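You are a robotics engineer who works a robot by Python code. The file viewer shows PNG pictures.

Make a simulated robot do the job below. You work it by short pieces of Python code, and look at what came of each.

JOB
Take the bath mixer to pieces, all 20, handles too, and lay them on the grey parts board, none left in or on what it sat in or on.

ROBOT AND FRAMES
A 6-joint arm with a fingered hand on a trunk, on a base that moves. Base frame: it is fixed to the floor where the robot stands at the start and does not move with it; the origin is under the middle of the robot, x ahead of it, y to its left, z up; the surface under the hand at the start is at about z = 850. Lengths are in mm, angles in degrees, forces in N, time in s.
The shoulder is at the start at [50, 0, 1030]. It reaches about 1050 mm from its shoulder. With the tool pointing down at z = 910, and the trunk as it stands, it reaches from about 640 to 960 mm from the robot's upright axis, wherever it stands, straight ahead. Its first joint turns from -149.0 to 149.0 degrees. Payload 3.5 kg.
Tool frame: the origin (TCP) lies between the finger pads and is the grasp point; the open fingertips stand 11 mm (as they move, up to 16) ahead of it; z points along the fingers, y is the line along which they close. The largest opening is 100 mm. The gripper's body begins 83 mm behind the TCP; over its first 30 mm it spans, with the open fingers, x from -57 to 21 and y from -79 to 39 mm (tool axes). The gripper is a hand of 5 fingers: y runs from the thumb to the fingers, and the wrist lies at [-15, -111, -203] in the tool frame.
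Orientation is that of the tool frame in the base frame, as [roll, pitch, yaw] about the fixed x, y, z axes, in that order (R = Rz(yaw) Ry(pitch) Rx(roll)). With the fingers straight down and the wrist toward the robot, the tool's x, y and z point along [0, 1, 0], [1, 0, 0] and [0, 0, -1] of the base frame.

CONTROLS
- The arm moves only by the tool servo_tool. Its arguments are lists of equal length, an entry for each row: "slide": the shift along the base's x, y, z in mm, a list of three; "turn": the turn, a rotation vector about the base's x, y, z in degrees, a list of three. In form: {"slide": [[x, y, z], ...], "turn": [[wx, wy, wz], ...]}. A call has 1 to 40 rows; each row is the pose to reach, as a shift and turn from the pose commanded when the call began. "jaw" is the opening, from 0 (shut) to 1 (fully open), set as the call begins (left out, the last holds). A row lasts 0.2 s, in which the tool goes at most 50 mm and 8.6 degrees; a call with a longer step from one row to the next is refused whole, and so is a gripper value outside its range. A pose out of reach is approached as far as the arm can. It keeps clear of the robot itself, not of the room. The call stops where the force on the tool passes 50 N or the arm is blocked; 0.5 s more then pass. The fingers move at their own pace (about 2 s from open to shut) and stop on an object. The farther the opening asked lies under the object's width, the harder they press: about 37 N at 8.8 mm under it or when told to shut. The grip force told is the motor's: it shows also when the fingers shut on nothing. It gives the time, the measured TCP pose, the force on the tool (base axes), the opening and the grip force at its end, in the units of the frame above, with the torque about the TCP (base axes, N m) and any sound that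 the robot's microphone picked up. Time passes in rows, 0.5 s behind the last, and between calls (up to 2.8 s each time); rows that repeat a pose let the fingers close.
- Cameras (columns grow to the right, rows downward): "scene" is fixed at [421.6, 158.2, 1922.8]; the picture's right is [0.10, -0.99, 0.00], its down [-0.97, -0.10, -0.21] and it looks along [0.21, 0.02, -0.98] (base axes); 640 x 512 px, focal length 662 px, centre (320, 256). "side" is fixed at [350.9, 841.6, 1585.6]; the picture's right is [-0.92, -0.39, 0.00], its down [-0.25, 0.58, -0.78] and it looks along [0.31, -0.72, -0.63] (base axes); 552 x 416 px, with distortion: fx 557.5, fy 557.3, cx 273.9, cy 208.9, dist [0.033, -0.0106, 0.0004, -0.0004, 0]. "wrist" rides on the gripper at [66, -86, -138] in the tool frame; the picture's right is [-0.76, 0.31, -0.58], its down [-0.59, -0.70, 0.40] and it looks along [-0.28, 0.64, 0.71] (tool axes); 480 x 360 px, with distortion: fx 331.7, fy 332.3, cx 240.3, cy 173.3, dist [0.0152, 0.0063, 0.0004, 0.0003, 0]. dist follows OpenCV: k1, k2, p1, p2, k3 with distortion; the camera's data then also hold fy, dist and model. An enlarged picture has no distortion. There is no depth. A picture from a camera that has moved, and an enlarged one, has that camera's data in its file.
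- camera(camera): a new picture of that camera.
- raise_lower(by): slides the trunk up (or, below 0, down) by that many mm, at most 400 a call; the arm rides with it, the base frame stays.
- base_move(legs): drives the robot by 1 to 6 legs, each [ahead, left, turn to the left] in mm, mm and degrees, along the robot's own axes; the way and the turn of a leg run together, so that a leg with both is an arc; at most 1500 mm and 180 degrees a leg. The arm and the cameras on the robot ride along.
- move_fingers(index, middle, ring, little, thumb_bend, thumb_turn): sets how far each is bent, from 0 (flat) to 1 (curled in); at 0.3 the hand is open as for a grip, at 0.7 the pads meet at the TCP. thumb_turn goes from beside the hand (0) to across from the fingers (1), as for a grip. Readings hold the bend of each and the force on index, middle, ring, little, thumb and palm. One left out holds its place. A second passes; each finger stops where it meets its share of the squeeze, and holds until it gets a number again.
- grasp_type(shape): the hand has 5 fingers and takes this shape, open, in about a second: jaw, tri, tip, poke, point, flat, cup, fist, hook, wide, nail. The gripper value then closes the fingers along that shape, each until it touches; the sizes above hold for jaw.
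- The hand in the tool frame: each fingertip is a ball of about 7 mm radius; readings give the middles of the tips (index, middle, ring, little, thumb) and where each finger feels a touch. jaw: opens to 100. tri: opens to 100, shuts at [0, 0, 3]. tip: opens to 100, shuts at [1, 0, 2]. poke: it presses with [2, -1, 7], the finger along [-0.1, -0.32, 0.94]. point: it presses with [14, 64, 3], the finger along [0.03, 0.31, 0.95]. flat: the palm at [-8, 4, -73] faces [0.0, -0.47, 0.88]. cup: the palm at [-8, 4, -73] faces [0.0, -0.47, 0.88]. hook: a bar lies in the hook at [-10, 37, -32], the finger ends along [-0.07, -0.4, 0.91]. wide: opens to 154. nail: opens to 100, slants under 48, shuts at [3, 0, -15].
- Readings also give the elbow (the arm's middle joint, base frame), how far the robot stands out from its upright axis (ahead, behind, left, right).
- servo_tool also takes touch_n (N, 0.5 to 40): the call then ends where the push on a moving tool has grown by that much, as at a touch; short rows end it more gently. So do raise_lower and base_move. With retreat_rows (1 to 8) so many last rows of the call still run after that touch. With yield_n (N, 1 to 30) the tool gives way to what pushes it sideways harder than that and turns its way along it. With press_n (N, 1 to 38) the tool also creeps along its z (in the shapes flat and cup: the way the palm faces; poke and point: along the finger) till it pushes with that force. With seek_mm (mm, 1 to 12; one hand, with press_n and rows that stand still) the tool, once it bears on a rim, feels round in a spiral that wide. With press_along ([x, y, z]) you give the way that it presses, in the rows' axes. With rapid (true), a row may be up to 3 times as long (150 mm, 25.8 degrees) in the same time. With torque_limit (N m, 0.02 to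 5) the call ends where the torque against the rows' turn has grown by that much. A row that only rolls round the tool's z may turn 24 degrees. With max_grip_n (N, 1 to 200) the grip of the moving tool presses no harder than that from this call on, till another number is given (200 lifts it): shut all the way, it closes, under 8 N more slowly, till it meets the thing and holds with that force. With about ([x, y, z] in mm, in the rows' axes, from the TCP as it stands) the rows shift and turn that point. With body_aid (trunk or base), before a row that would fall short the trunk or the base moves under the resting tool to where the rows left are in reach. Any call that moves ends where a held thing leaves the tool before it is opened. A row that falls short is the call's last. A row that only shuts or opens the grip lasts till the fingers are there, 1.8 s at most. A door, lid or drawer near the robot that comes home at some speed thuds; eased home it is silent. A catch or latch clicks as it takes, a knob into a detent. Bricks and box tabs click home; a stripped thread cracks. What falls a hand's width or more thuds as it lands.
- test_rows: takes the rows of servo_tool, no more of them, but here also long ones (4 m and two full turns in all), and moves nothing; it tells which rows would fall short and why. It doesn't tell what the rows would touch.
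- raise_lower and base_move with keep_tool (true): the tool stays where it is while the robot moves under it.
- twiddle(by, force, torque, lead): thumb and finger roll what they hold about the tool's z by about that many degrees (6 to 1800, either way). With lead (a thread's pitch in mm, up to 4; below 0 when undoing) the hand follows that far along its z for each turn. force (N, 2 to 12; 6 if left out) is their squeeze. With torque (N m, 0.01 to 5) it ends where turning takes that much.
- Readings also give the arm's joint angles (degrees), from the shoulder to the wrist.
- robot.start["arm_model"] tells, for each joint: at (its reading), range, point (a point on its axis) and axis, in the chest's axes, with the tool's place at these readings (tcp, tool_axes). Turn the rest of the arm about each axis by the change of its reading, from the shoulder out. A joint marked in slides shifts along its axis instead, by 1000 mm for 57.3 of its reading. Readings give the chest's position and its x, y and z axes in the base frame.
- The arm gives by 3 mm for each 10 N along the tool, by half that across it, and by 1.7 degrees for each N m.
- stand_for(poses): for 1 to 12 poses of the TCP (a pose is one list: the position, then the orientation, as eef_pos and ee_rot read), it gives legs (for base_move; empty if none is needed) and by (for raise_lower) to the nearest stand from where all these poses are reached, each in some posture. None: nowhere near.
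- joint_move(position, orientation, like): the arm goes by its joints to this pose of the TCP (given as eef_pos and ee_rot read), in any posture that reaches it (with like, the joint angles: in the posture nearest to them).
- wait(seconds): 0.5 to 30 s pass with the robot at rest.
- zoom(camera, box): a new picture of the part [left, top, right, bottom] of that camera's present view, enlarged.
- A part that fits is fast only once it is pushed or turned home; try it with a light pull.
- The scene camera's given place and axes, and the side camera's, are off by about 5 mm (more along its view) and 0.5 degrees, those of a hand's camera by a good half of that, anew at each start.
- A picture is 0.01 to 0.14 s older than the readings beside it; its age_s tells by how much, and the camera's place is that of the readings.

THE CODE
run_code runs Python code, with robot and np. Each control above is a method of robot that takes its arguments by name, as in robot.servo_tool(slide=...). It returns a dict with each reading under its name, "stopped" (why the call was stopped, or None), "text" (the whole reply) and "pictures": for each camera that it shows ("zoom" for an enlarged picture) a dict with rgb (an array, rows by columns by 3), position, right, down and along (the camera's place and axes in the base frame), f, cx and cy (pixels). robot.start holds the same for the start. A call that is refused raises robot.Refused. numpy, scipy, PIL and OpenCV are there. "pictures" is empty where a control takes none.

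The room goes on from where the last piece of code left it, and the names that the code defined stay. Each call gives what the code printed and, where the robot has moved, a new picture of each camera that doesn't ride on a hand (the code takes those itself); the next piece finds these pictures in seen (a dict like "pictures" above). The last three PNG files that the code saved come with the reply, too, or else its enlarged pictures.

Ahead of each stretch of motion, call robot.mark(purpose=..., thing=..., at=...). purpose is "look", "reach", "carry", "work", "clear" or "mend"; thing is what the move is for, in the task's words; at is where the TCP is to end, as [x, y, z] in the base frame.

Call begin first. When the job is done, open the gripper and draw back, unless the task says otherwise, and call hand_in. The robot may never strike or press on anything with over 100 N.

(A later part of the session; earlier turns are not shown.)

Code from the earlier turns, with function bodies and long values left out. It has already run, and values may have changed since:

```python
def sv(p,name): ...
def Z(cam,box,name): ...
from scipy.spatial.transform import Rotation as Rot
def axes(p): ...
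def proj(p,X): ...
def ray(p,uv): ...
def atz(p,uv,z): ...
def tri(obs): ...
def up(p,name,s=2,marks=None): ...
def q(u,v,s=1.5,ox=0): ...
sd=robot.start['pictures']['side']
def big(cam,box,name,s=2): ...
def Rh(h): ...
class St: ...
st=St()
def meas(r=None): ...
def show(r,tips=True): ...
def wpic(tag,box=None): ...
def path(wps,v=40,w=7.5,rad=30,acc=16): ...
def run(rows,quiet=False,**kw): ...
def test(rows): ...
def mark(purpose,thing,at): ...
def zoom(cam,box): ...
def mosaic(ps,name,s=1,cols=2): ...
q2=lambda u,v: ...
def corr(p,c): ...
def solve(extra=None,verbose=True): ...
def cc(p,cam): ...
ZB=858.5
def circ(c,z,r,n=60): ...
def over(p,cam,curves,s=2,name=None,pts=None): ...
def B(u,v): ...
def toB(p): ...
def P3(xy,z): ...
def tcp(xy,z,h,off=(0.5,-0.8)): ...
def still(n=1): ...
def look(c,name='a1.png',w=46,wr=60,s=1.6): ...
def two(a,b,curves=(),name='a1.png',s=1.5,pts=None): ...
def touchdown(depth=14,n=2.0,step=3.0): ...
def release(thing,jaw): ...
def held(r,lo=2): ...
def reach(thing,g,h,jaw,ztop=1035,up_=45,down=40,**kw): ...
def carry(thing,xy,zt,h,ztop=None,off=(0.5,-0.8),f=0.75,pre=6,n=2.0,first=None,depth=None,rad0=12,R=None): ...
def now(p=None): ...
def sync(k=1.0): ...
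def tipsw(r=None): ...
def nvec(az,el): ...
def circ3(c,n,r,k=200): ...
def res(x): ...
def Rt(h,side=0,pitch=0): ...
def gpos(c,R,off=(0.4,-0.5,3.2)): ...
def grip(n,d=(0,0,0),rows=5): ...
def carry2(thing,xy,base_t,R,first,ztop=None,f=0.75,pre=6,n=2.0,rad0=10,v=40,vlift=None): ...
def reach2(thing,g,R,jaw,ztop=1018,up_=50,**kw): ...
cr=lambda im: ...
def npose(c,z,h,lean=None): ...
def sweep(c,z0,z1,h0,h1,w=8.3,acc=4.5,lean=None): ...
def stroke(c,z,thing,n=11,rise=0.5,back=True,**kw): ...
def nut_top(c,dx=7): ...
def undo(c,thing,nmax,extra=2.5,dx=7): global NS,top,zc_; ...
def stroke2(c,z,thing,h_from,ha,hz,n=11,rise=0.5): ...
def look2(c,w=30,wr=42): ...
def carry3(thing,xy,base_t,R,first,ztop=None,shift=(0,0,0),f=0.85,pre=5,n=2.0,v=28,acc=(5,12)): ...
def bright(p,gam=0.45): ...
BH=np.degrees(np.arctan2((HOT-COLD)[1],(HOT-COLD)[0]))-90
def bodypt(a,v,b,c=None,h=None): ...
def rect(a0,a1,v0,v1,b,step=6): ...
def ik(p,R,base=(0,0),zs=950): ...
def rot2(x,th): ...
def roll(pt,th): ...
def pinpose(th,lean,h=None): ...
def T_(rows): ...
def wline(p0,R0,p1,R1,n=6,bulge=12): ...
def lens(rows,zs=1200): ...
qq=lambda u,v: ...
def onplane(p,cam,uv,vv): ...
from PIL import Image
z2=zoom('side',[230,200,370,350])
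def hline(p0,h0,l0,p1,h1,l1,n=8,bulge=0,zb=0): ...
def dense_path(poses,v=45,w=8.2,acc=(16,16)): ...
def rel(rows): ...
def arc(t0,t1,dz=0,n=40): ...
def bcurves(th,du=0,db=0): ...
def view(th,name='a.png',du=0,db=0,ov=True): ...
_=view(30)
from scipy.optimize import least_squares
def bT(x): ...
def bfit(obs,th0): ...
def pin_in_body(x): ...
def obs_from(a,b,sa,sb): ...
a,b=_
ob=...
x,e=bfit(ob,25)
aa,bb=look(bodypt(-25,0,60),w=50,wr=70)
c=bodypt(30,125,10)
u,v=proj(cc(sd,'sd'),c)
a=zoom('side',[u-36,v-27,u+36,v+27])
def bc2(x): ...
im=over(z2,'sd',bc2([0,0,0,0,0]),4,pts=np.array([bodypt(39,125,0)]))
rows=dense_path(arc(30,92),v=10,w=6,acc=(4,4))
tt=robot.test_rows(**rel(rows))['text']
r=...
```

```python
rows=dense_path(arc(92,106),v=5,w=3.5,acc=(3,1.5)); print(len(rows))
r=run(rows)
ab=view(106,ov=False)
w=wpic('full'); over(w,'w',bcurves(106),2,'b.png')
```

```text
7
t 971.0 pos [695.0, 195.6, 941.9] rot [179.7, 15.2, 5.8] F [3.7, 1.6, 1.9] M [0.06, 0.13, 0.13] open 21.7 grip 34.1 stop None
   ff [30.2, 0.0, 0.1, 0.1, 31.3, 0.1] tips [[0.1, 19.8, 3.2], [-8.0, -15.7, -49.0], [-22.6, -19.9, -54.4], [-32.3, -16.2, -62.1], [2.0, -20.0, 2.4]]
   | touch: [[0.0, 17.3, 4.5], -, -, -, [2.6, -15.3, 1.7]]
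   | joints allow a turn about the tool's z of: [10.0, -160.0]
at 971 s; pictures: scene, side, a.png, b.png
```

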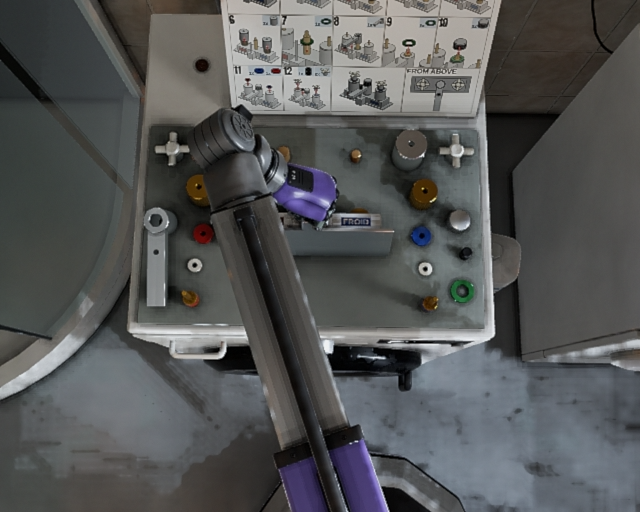

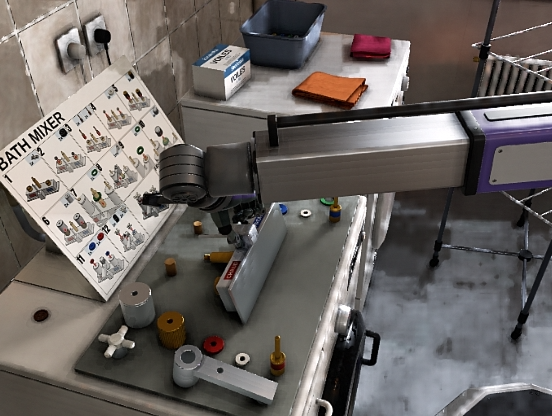

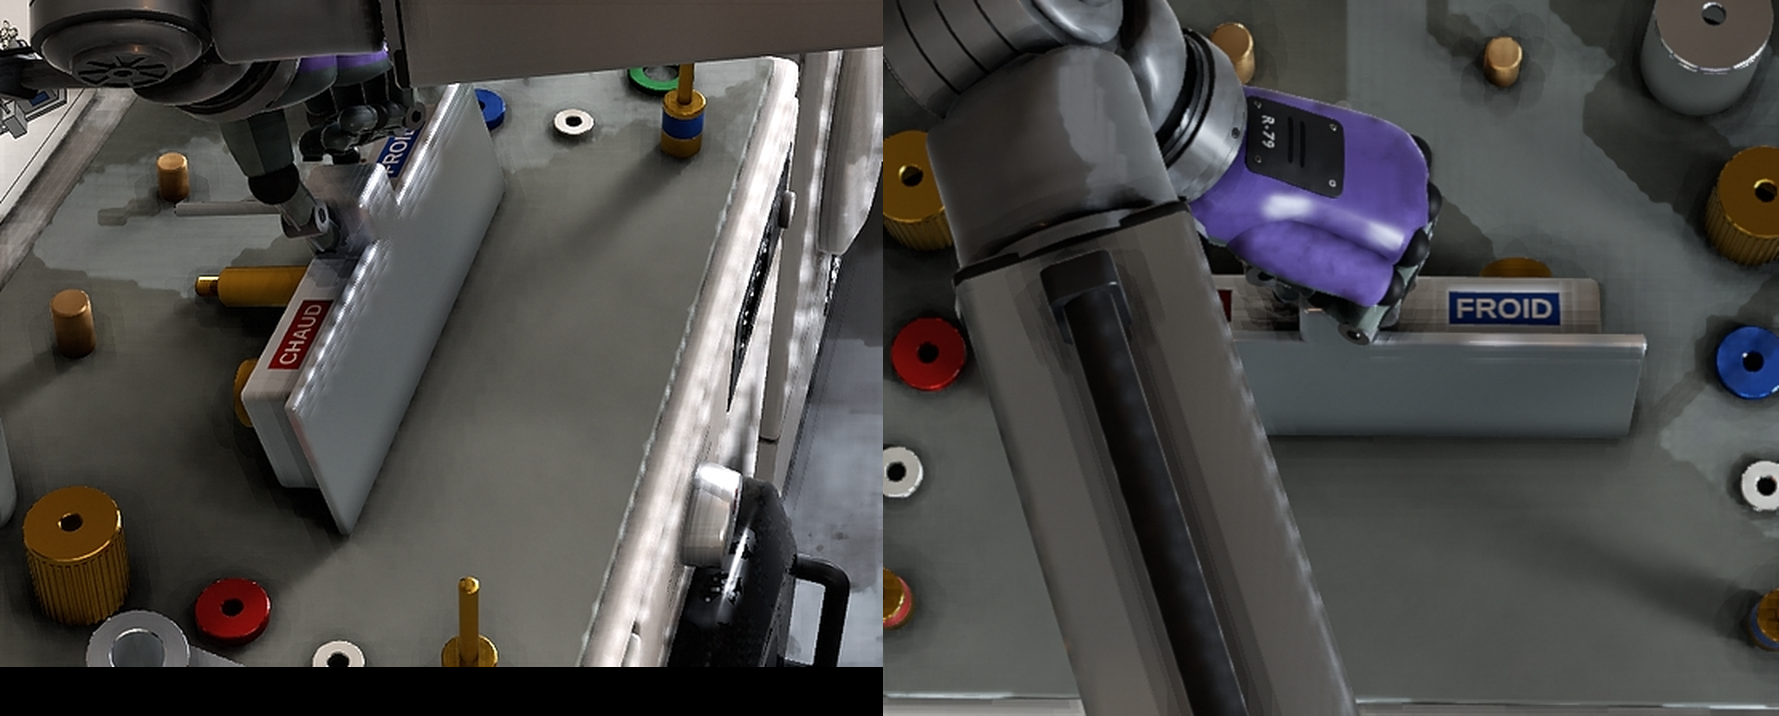

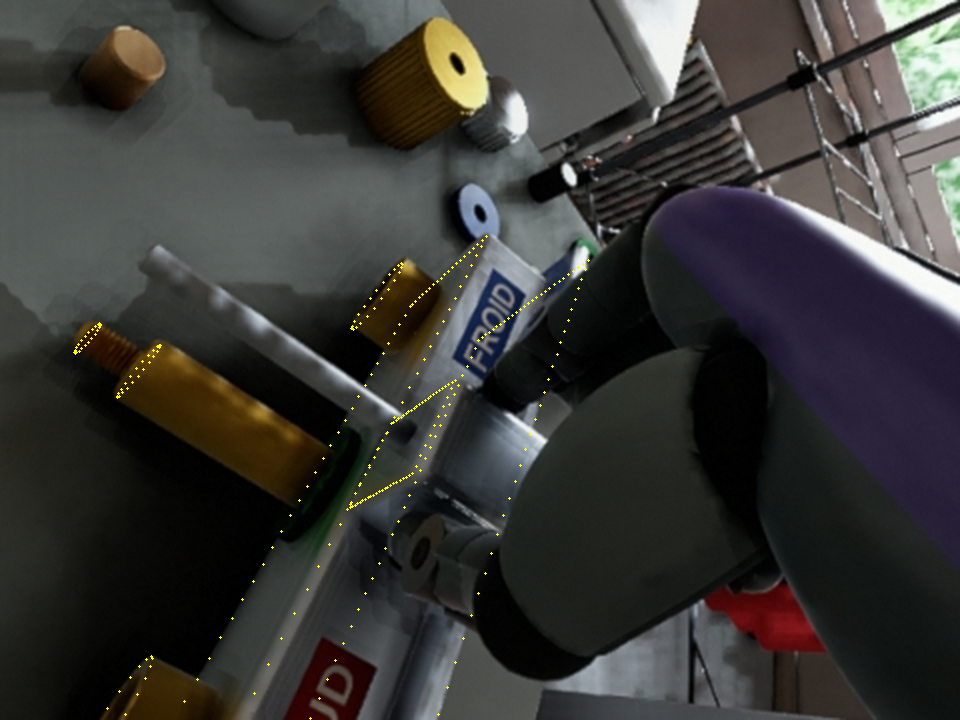

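```python
o=roll((0,0),105.8); XS=np.array([105.8,o[0],o[1],0,0]); RbS,tS=bT(XS)
def bw(q,Rb=None,t=None): return (RbS if Rb is None else Rb).apply(q)+(tS if t is None else t)
def rollpose(phi,sg=1):
    """sg=+1: left end raised"""
    S=bw([5,0,120]); C=bw([29.5,-sg*107,40]); S[2]=ZB; C[2]=ZB
    e=(S-C)/np.linalg.norm(S-C); Q=Rot.from_rotvec(e*phi*sg,degrees=True)
    return Q*RbS,C+Q.apply(tS-C)
def endgrip(phi,lean,sg=1,q=(-13,97.5,20),pitch=0):
    Rb,t=rollpose(phi,sg)
    Rt_=Rot.from_matrix(np.array([[0,1,0],[0,0,1],[1,0,0]]).T)   # tool x=v, y=b, z=a
    R=Rb*Rt_*Rot.from_euler('y',-sg*lean,degrees=True)*Rot.from_euler('x',-pitch,degrees=True)
    return Rb.apply([q[0],sg*q[1],q[2]])+t-R.apply([0.3,0,3]),R
for sg in (1,-1):
  for lean in (0,20,35,50,65):
    print(sg,lean,[tuple(np.round(ik(*endgrip(ph,lean,sg),(0,0),1200))[[0,2]].astype(int).tolist()) for ph in (0,20,35,45,55,70)])
for ph in (0,20,30,40,50,60,70):
    Rb,t=rollpose(ph); bz=Rb.apply([0,0,1]); com=Rb.apply([-3.5,0,21])+t; P=Rb.apply([-13,97.5,20])+t; S=bw([5,0,120]); C=bw([29.5,-107,40])
    lam=np.linalg.solve(np.array([np.r_[P[:2],1],np.r_[S[:2],1],np.r_[C[:2],1]]).T,np.r_[com[:2],1])*30
    lb=Rb.apply([0,-75,59])+t; tl=np.degrees(np.arcsin(-bz[2]))
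    print(ph,'tilt %.0f'%tl,'F P,S,C',np.round(lam,1),'pin',np.round(toB(P)),round(P[2]-ZB),'low boss h %.1f rim %.1f'%(lb[2]-ZB,lb[2]-ZB-15.5*np.cos(np.radians(tl))),'up boss',np.round(toB(Rb.apply([0,75,59])+t)),round((Rb.apply([0,75,59])+t)[2]-ZB),'rod',np.round(toB(Rb.apply([-50,0,112])+t)),'corner',np.round(toB(Rb.apply([-39,-125,0])+t)))
```

```text
1 0 [(630, 64), (691, 80), (748, 92), (788, 99), (829, 106), (888, 115)]
1 20 [(654, 70), (706, 83), (759, 94), (799, 101), (840, 108), (901, 117)]
1 35 [(672, 75), (713, 85), (762, 94), (799, 100), (839, 107), (900, 116)]
1 50 [(690, 79), (717, 85), (758, 93), (792, 99), (830, 105), (890, 114)]
1 65 [(705, 82), (718, 85), (749, 90), (779, 95), (813, 100), (870, 109)]
-1 0 [(599, 62), (682, 84), (755, 98), (805, 107), (855, 114), (926, 125)]
-1 20 [(599, 62), (671, 82), (741, 96), (791, 104), (843, 113), (917, 124)]
-1 35 [(602, 63), (660, 79), (724, 92), (772, 101), (823, 109), (898, 121)]
-1 50 [(607, 64), (647, 76), (702, 87), (747, 96), (795, 104), (871, 115)]
-1 65 [(614, 65), (633, 72), (676, 82), (716, 89), (761, 97), (834, 108)]
0 tilt 16 F P,S,C [16.6 -1.8 15.2] pin [72. 97.] 46 low boss h 22.7 rim 7.8 up boss [106.  74.] 23 rod [170.  -1.] corner [  60. -126.]
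20 tilt 31 F P,S,C [15.6 -0.6 15. ] pin [90. 82.] 88 low boss h 21.0 rim 7.7 up boss [116.  66.] 53 rod [185. -12.] corner [  81. -142.]
30 tilt 38 F P,S,C [14.8  0.3 14.9] pin [104.  72.] 106 low boss h 19.2 rim 7.0 up boss [124.  60.] 65 rod [192. -17.] corner [  91. -150.]
40 tilt 44 F P,S,C [13.7  1.6 14.7] pin [119.  60.] 120 low boss h 16.8 rim 5.6 up boss [134.  52.] 76 rod [198. -22.] corner [ 100. -157.]
50 tilt 49 F P,S,C [11.6  4.1 14.4] pin [137.  46.] 131 low boss h 13.8 rim 3.7 up boss [145.  44.] 85 rod [203. -26.] corner [ 107. -163.]
60 tilt 52 F P,S,C [ 5.8 10.7 13.5] pin [155.  32.] 137 low boss h 10.5 rim 1.0 up boss [157.  34.] 90 rod [207. -29.] corner [ 114. -168.]
70 tilt 54 F P,S,C [-135.5  173.4   -7.9] pin [174.  17.] 140 low boss h 6.8 rim -2.4 up boss [170.  24.] 94 rod [209. -31.] corner [ 119. -172.]
at 971 s; pictures: none, as the robot has not moved
```

```python
QE=(-16.5,96.5,20); LE=40
gE,RE=endgrip(0,LE,1,QE); zE=RE.apply([0,0,1])
p1=st.p-st.R.apply([0,0,1])*42
Rm=Rot.from_rotvec((RE*st.R.inv()).as_rotvec()*0.08)*st.R
wps=[(p1,None),(gE-zE*80+[0,0,8],RE),(gE-zE*26,RE)]
rows=path(wps,v=36,w=7.5,rad=[22,25]); print(len(rows),lens(rows))
for p,R in rows: print(np.round(toB(p)),round(p[2]-ZB),end='; ')
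tt=robot.test_rows(**rel(rows))['text']; print(tt.split('\n')[0])
if tt.startswith('every row'):
    r=release('mixer body',0.56); show(r)
    mark('reach','mixer body',gE)
    r=run(rows)
    a,b=look(bw([-16,96,20]),w=50,wr=90); two(a,b,bc2(XS),'a.png')
    z=zoom('scene',[215,140,405,330]); over(z,'sc',bc2(XS),1.6,'b.png',pts=tipsw())
```

```text
18 L 688..743 j6 max 110
[87. -1.] 90; [94.  0.] 114; [95. 11.] 122; [95. 22.] 122; [95. 33.] 121; [94. 44.] 121; [94. 55.] 121; [93. 66.] 121; [93. 77.] 120; [92. 88.] 120; [92. 98.] 120; [ 91. 109.] 120; [ 91. 120.] 119; [ 90. 131.] 119; [ 90. 142.] 119; [ 85. 133.] 97; [ 80. 119.] 78; [ 79. 114.] 71; every row is in reach
t 972.7 pos [693.6, 193.5, 940.9] rot [179.7, 15.2, 5.4] F [-0.2, 0.5, 0.0] M [0.0, 0.0, -0.02] open 54.1 grip 0.0 stop None
   ff [0.1, 0.1, 0.1, 0.0, 0.1, 0.0] tips [[0.4, 35.5, 3.5], [-8.6, -12.0, -33.1], [-24.2, -17.2, -40.5], [-32.8, -15.9, -49.1], [0.6, -35.9, 2.9]]
   | mean force: [0.63, 0.36, 0.57]
   | joints allow a turn about the tool's z of: [10.0, -160.0]
t 976.8 pos [674.2, 308.5, 930.3] rot [-160.0, 38.7, 108.5] F [0.8, -0.6, -0.3] M [0.03, 0.0, 0.01] open 52.9 grip 0.0 stop None
   ff [0.0, 0.0, 0.1, 0.0, 0.0, 0.0] tips [[-0.3, 34.7, 4.3], [-9.2, -11.7, -31.2], [-24.2, -17.2, -40.5], [-34.1, -16.2, -47.6], [0.5, -36.2, 3.0]]
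   | joints allow a turn about the tool's z of: [70.0, -70.0]
at 977 s; pictures: scene, side, a.png, b.png
```

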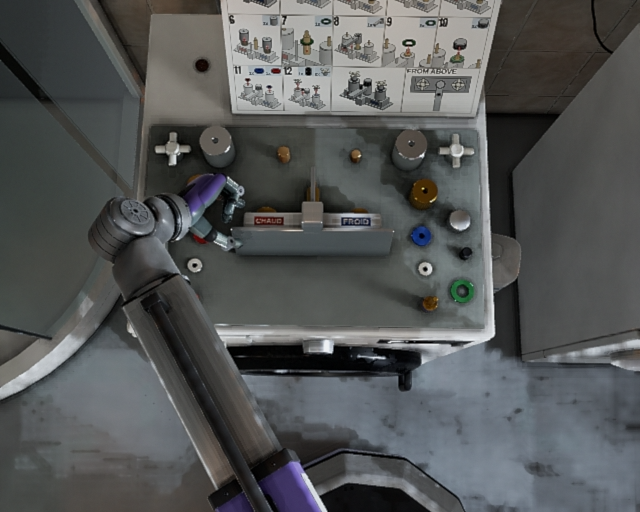

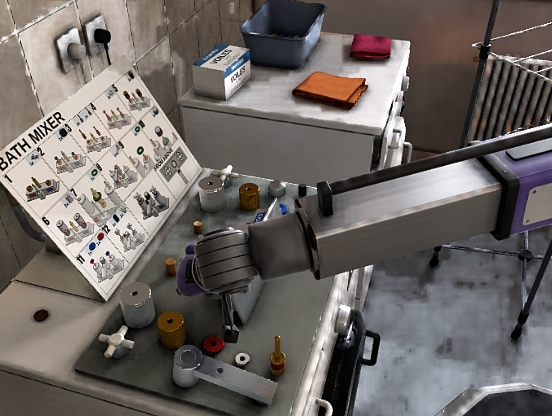

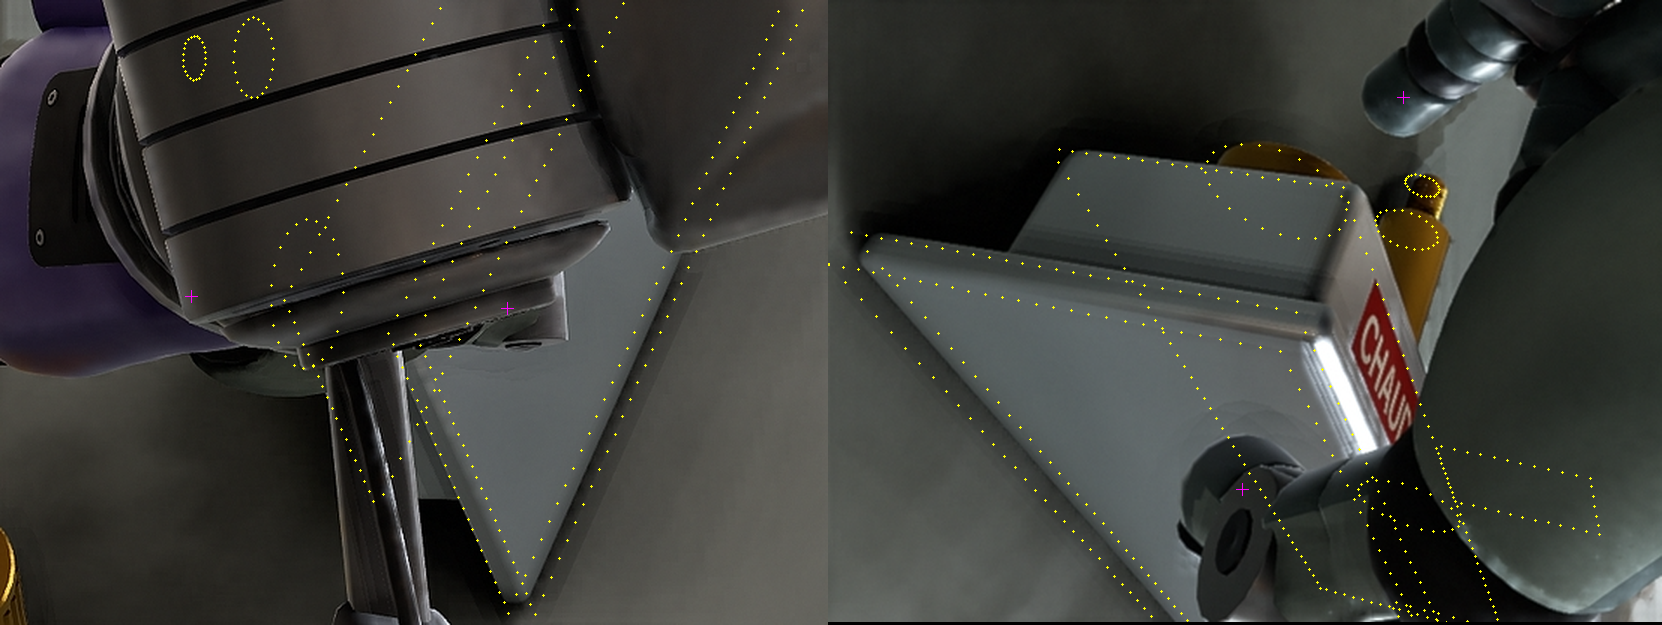

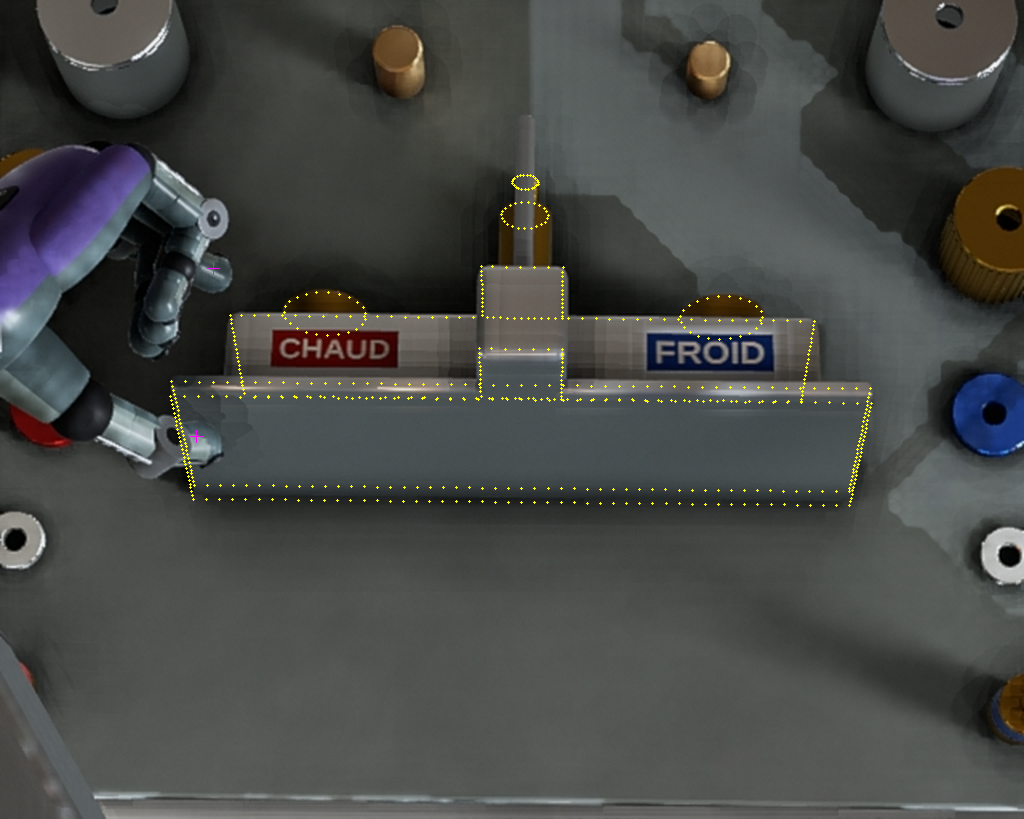

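```python
gE,RE=endgrip(0,LE,1,(-16.5,96.5,21))
r=run(path([(gE,RE)],v=12,acc=7),quiet=True); show(r)
if not r['stopped'] and np.linalg.norm(r['contact_force'])<4:
    r=grip(40)
    print(pin_in_body(XS))
    a,b=look(bw([-16,96,20]),w=50,wr=90); 
    z=zoom('scene',[215,170,315,270]); i1=over(z,'sc',bc2(XS),1.3,pts=tipsw()); i2=over(b,'w',bc2(XS),1.8,pts=tipsw())
    M=Image.new('RGB',(i1.width+i2.width,max(i1.height,i2.height))); M.paste(i1,(0,0)); M.paste(i2,(i1.width,0)); M.save('a.png')
```

```text
t 977.9 pos [673.5, 291.5, 911.9] rot [-160.0, 38.7, 108.4] F [0.2, -0.1, 2.2] M [0.04, 0.06, -0.01] open 52.9 grip 0.1 stop None
   ff [0.1, 2.4, 0.0, 0.0, 0.0, 0.0] tips [[-0.3, 34.7, 4.3], [-8.4, -11.6, -33.0], [-24.2, -17.2, -40.5], [-34.1, -16.2, -47.6], [0.5, -36.2, 3.0]]
   | touch: [-, [-5.1, -13.7, -26.2], -, -, -]
   | joints allow a turn about the tool's z of: [70.0, -70.0]
t 980.8 pos [671.2, 290.6, 910.7] rot [-159.8, 38.7, 108.2] F [-5.6, -1.2, 0.8] M [-0.05, 0.06, -0.17] open 31.9 grip 37.1 stop None
   ff [29.7, 0.0, 0.0, 0.1, 35.3, 0.0] tips [[1.6, 27.3, 4.3], [-8.7, -15.7, -47.6], [-22.7, -19.1, -53.3], [-31.5, -16.7, -61.6], [0.1, -20.7, 1.6]]
   | mean force: [-0.54, -0.92, 1.92]
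   | touch: [[1.7, 23.3, 4.1], -, -, -, [-0.2, -17.2, 2.0]]
   | joints allow a turn about the tool's z of: [70.0, -70.0]
[array([-13.9,  97.4,  47. ]), array([-16.9,  98.4,  -1. ])]
at 981 s; pictures: scene, side, a.png
```

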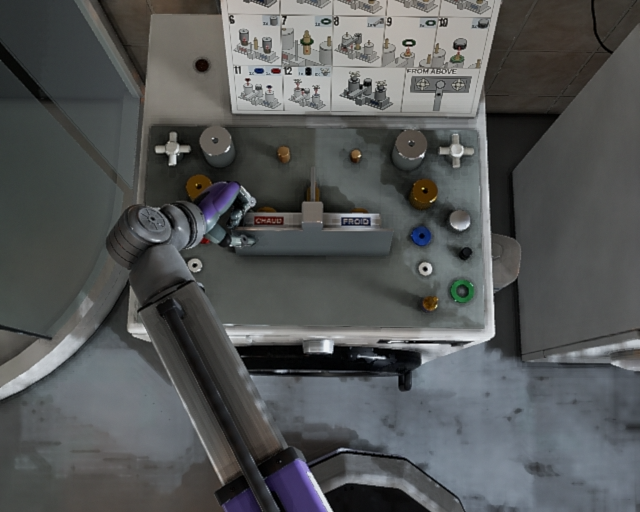

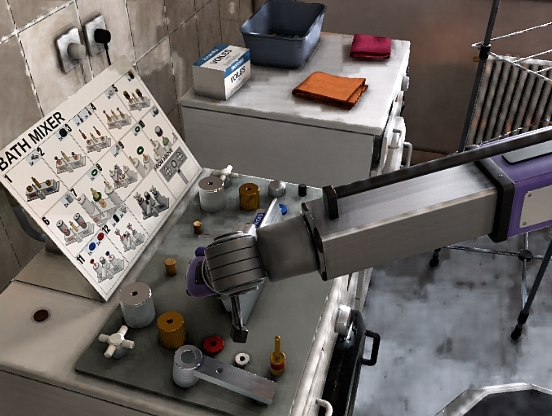

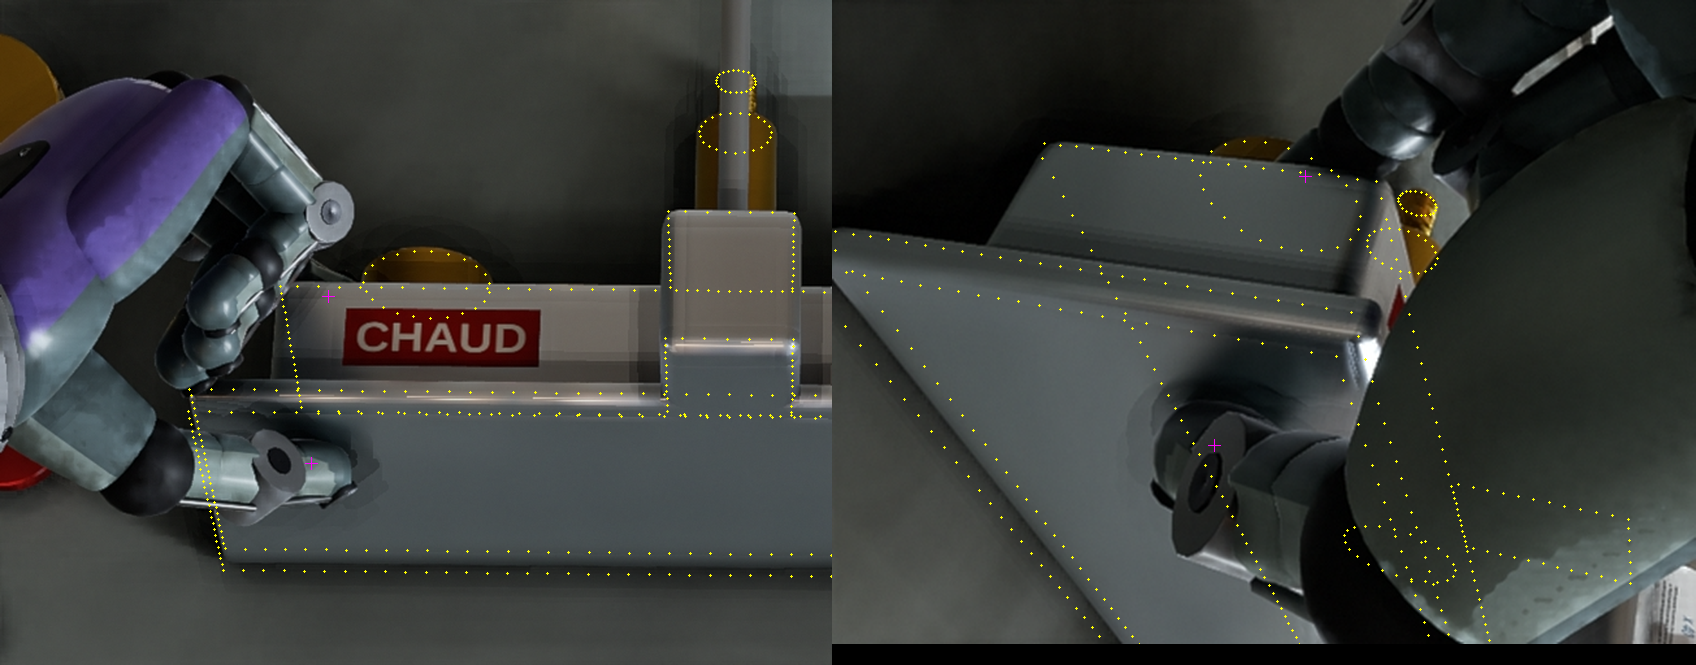

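```python
QE=(-16.5,96.5,20)
def rarc(p0,p1,n=30): return [endgrip(ph,LE,1,QE) for ph in np.linspace(p0,p1,n+1)[1:]]
def xs_of(ph):
    Rb,t=rollpose(ph); return Rb,t
def bc3(Rb,t):
    R0_,t0=bT([0,0,0,0,0]); return [Rb.apply(R0_.inv().apply(bc2([0,0,0,0,0])[0]-t0))+t]
def view2(ph,name='a.png',ov=True):
    a=zoom('side',[150,170,350,350]); b=zoom('scene',[235,130,425,290]); c=bc3(*rollpose(ph)) if ov else []
    i1=over(a,'sd',c,1.5); i2=over(b,'sc',c,1.6)
    M=Image.new('RGB',(i1.width+i2.width,max(i1.height,i2.height))); M.paste(i1,(0,0)); M.paste(i2,(i1.width,0)); M.save(name); return a,b
rows=dense_path(rarc(0,26),v=7,w=3,acc=(3,3)); print(len(rows),lens(rows))
tt=robot.test_rows(**rel(rows))['text']; print(tt.split('\n')[0])
if tt.startswith('every row'):
    mark('work','mixer body',endgrip(45,LE,1,QE)[0])
    r=run(rows)
    ab=view2(26)
    w=wpic('full'); over(w,'w',bc3(*rollpose(26)),2,'b.png',pts=tipsw())
```

```text
12 L 679..733 j6 max 89
every row is in reach
t 983.7 pos [701.0, 272.8, 962.1] rot [-142.7, 16.9, 116.9] F [-0.6, -1.0, -17.4] M [-0.04, 0.05, 0.03] open 29.5 grip 37.4 stop None
   ff [32.4, 0.0, 0.0, 0.0, 24.1, 0.0] tips [[-1.4, 36.3, 3.2], [-7.8, -16.4, -48.7], [-23.9, -18.9, -55.0], [-31.9, -16.8, -63.3], [6.4, -10.9, 0.7]]
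   | touch: [[-1.1, 33.0, 2.2], -, -, -, [5.0, -6.1, 1.3]]
   | joints allow a turn about the tool's z of: [80.0, -50.0]
at 984 s; pictures: scene, side, a.png, b.png
```

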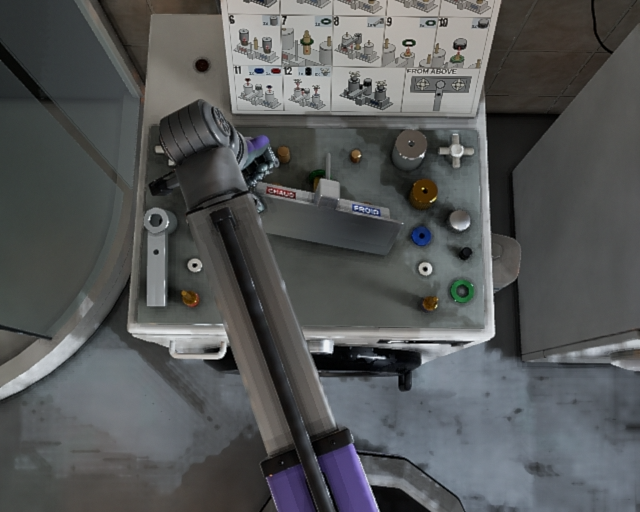

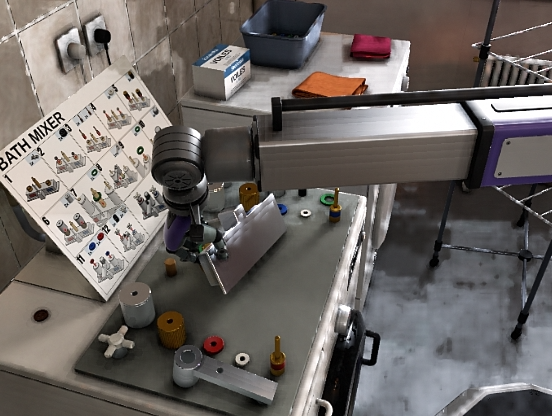

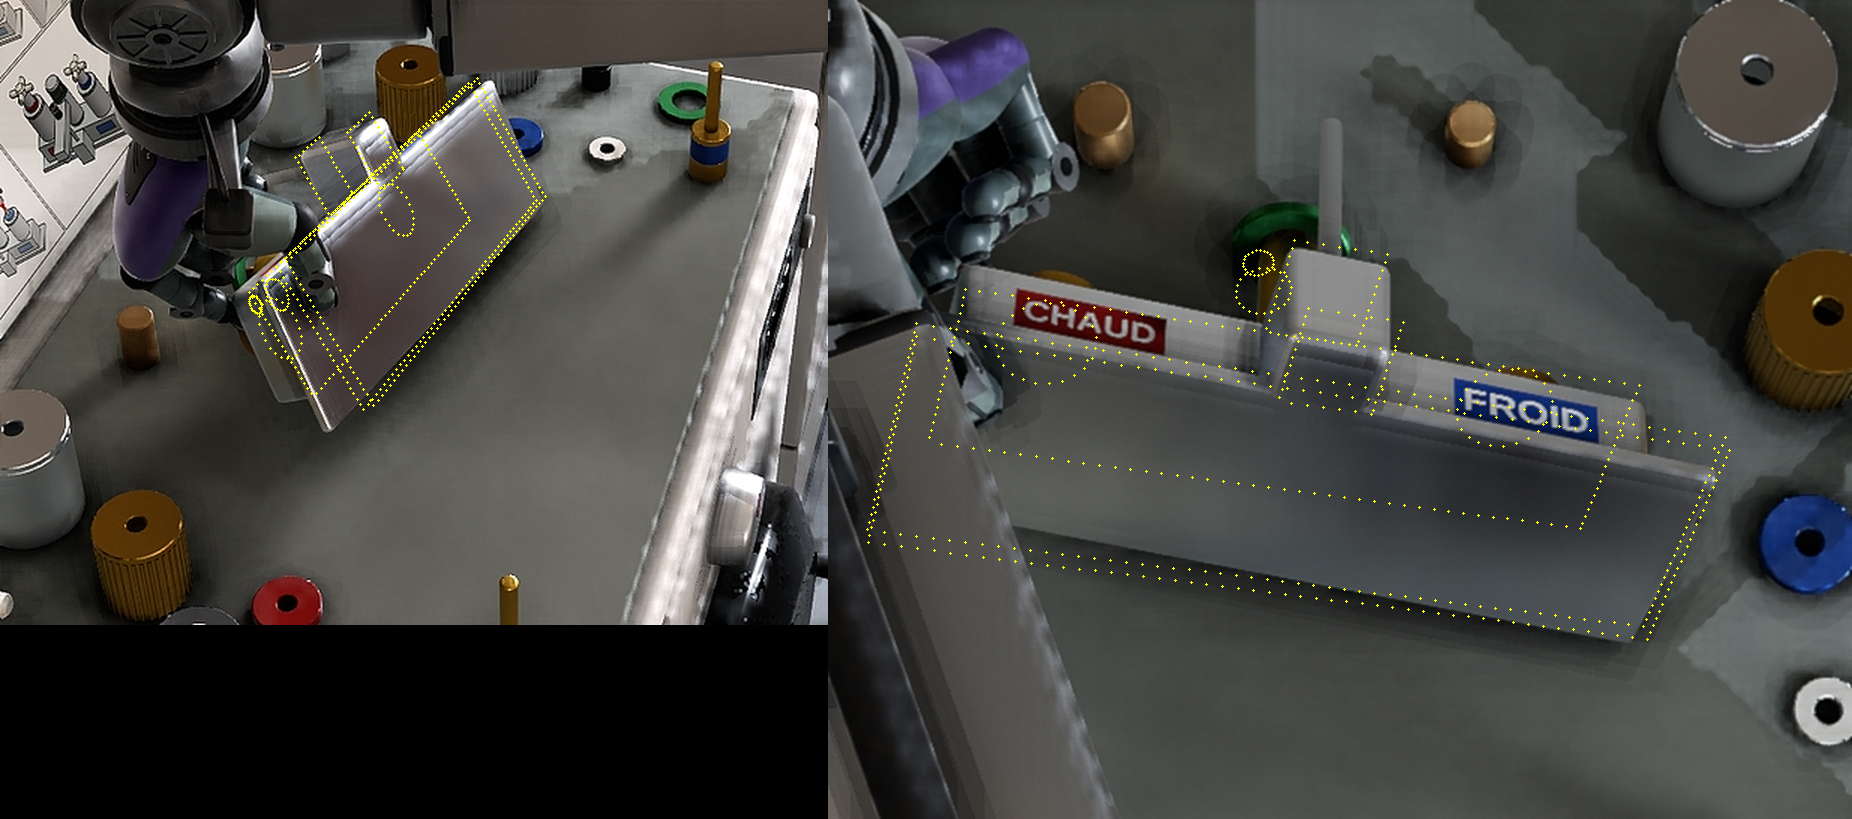

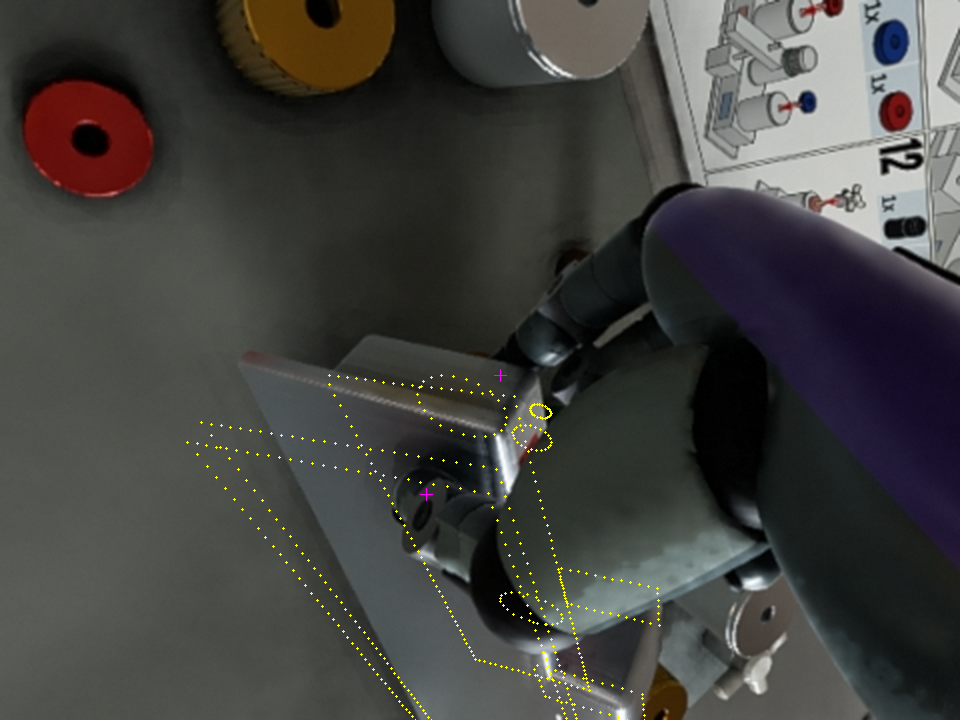

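```python
def fit6(obs,Rb0,t0):
    def pose(x): return Rot.from_rotvec(x[:3],degrees=True)*Rb0,t0+x[3:]
    def res(x):
        Rb,t=pose(x); return np.concatenate([(np.ravel(proj(P,Rb.apply(q)+t))-np.array(px))/P['f']*np.linalg.norm(t-np.array(P['position'])) for P,q,px in obs])
    s=least_squares(res,np.zeros(6),loss='soft_l1'); print(np.round(s.fun,1)); return pose(s.x)
def ob(pic,cam,s,x0,L): P=cc(pic,cam); return [(P,q,((u-x0+.5)/s-.5,(v+.5)/s-.5)) for q,(u,v) in L]
def report(Rb,t):
    bz=Rb.apply([0,0,1]); print('tilt %.1f'%np.degrees(np.arcsin(-bz[2])),'up in body',np.round(Rb.inv().apply([0,0,1]),2))
    for n_,q in [('S',(0,0,120)),('C',(29.5,-107,40)),('platecorner',(39,-125,6)),('lowboss',(0,-75,59)),('upboss',(0,75,59)),('com',(-3.5,0,21)),('rod',(-50,0,112))]:
        p=Rb.apply(q)+t; print('  ',n_,np.round(toB(p),1),round(p[2]-ZB,1))
    tp=np.array(st.last['fingertips']); p,R=now(); print('  tips in body',[np.round(Rb.inv().apply(p+R.apply(tp[i])-t),1) for i in (0,4)],'world',[(np.round(toB(p+R.apply(tp[i]))),round((p+R.apply(tp[i]))[2]-ZB)) for i in (0,4)])
a,b=ab
obs=ob(b,'sc',1.6,828,[((-39,-125,4),(1717,478)),((39,-125,2),(1632,640)),((-50,0,112),(1331,124)),((-64,14.5,40),(1294,252)),((-64,-14.5,40),(1388,268)),((-29.5,107,40),(966,266))])+ob(a,'sd',1.5,0,[((39,125,2),(328,430)),((-39,-125,3),(489,83)),((39,-125,2),(543,203)),((-39,125,3),(250,297))])+ob(w,'w',2,0,[((39,125,3),(243,357)),((-39,125,3),(502,435)),((29.5,107,40),(372,337))])
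Rb1,t1=fit6(obs,*rollpose(26)); report(Rb1,t1)
print('plan'); report(*rollpose(26))
print('rel rot in body',(rollpose(26)[0].inv()*Rb1).as_rotvec(degrees=True))
z=zoom('scene',[285,145,385,245]); i1=Image.fromarray(z['rgb']).resize((1000,1000*z['rgb'].shape[0]//z['rgb'].shape[1])); i1.save('a.png')
z=zoom('side',[170,215,270,300]); Image.fromarray(z['rgb']).resize((1000,1000*z['rgb'].shape[0]//z['rgb'].shape[1])).save('b.png')
```

```text
[  0.2  -0.2  -0.7   0.2   0.8  -0.4   1.   -3.4   1.   -2.1   0.3  -2.6   0.7  -1.7   1.9  -1.3  -0.1   1.1   6.7 -10.1  -1.3  -0.5  -1.5  -1.7  -1.4  -1.9]
tilt 27.6 up in body [-0.86  0.22 -0.46]
   S [178.7 -12.8] 15.2
   C [  80.9 -107.7] 3.0
   platecorner [  44.2 -122.3] 6.6
   lowboss [115.  -84.6] 26.7
   upboss [134.2  60.4] 60.2
   com [ 92.5 -12.6] 64.1
   rod [193.8 -25.5] 61.8
  tips in body [array([-11.8,  95.3,  46.2]), array([-16.7,  98.5,  -1.3])] world [(array([131.,  77.]), 81), (array([91., 79.]), 108)]
plan
tilt 35.2 up in body [-0.77  0.27 -0.58]
   S [166.6  -2.1] 5.0
   C [  79.6 -107.7] -0.4
   platecorner [  45.8 -126.8] 7.0
   lowboss [113.8 -81.8] 20.0
   upboss [120.8  62.5] 60.5
   com [ 88.7 -15.2] 64.9
   rod [189.5 -15.4] 48.2
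  tips in body [array([-17.9,  95. ,  57.1]), array([-14.9, 102.6,   9.9])] world [(array([131.,  77.]), 81), (array([91., 79.]), 108)]
rel rot in body [ 5.4  -9.66  0.18]
at 984 s; pictures: a.png, b.png
```

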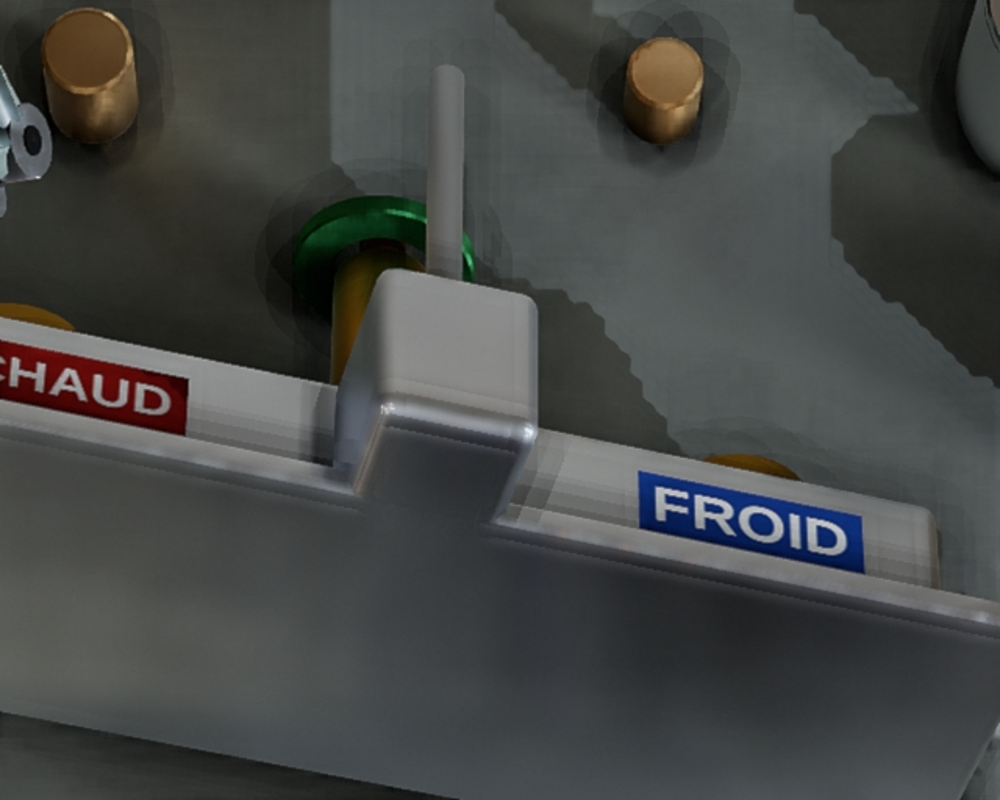

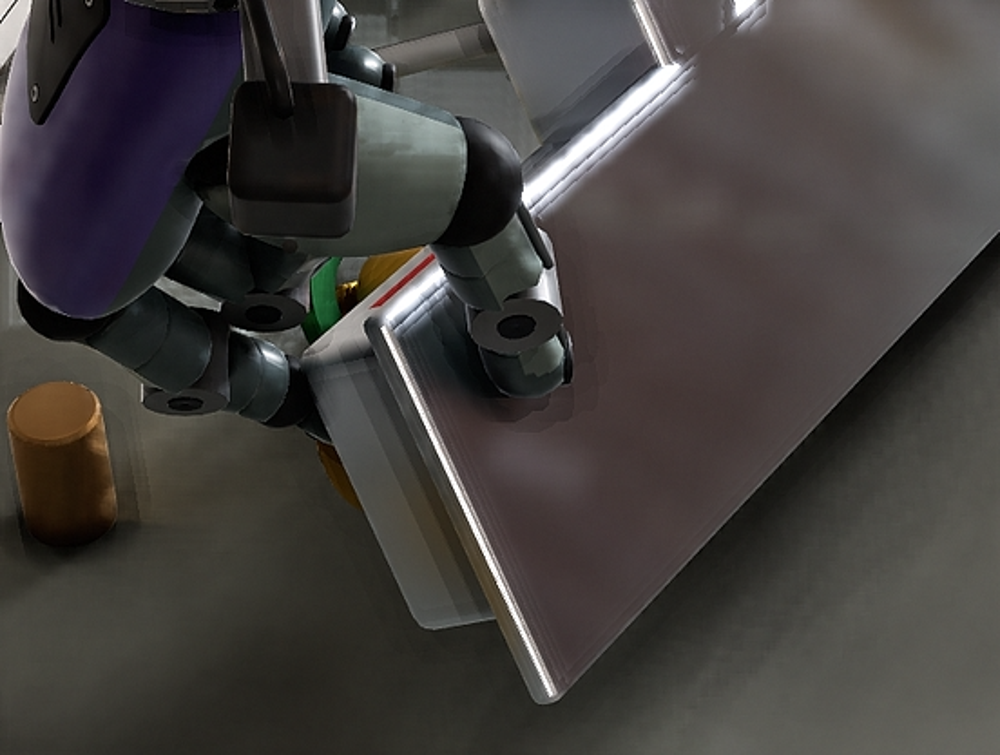

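```python
def endgrip2(ph,dl,lean=None):
    lean=LE if lean is None else lean
    p,R=endgrip(ph,lean,1,QE); Rb,t=rollpose(ph)
    P=p+R.apply([0.3,12,3]); C=bw([29.5,-107,40]); e=(P-C)/np.linalg.norm(P-C)
    Q=Rot.from_rotvec(e*dl,degrees=True)
    return P+Q.apply(p-P),Q*R
poses=[endgrip2(26+8*t,8*min(1,t*1.5)) for t in np.linspace(0,1,21)[1:]]
rows=dense_path(poses,v=4,w=1.8,acc=(2,2)); print(len(rows),lens(rows))
tt=robot.test_rows(**rel(rows))['text']; print(tt.split('\n')[0])
if tt.startswith('every row'):
    r=run(rows)
    ab=view2(34)
    w=wpic('full'); over(w,'w',bc3(*rollpose(34)),2,'b.png',pts=tipsw())
```

```text
11 L 735..782 j6 max 98
every row is in reach
t 986.7 pos [717.0, 262.2, 975.5] rot [-133.9, 6.2, 122.2] F [-0.8, -0.5, -13.7] M [-0.07, -0.29, -0.15] open 29.4 grip 37.0 stop None
   ff [31.1, 0.0, 0.0, 0.0, 24.5, 0.1] tips [[-1.3, 37.5, 1.8], [-7.8, -16.4, -48.7], [-23.9, -18.9, -55.0], [-31.9, -16.8, -63.3], [7.9, -9.0, -0.1]]
   | touch: [[-0.6, 34.9, 2.2], -, -, -, [7.0, -4.9, 0.2]]
   | joints allow a turn about the tool's z of: [70.0, -30.0]
at 987 s; pictures: scene, side, a.png, b.png
```

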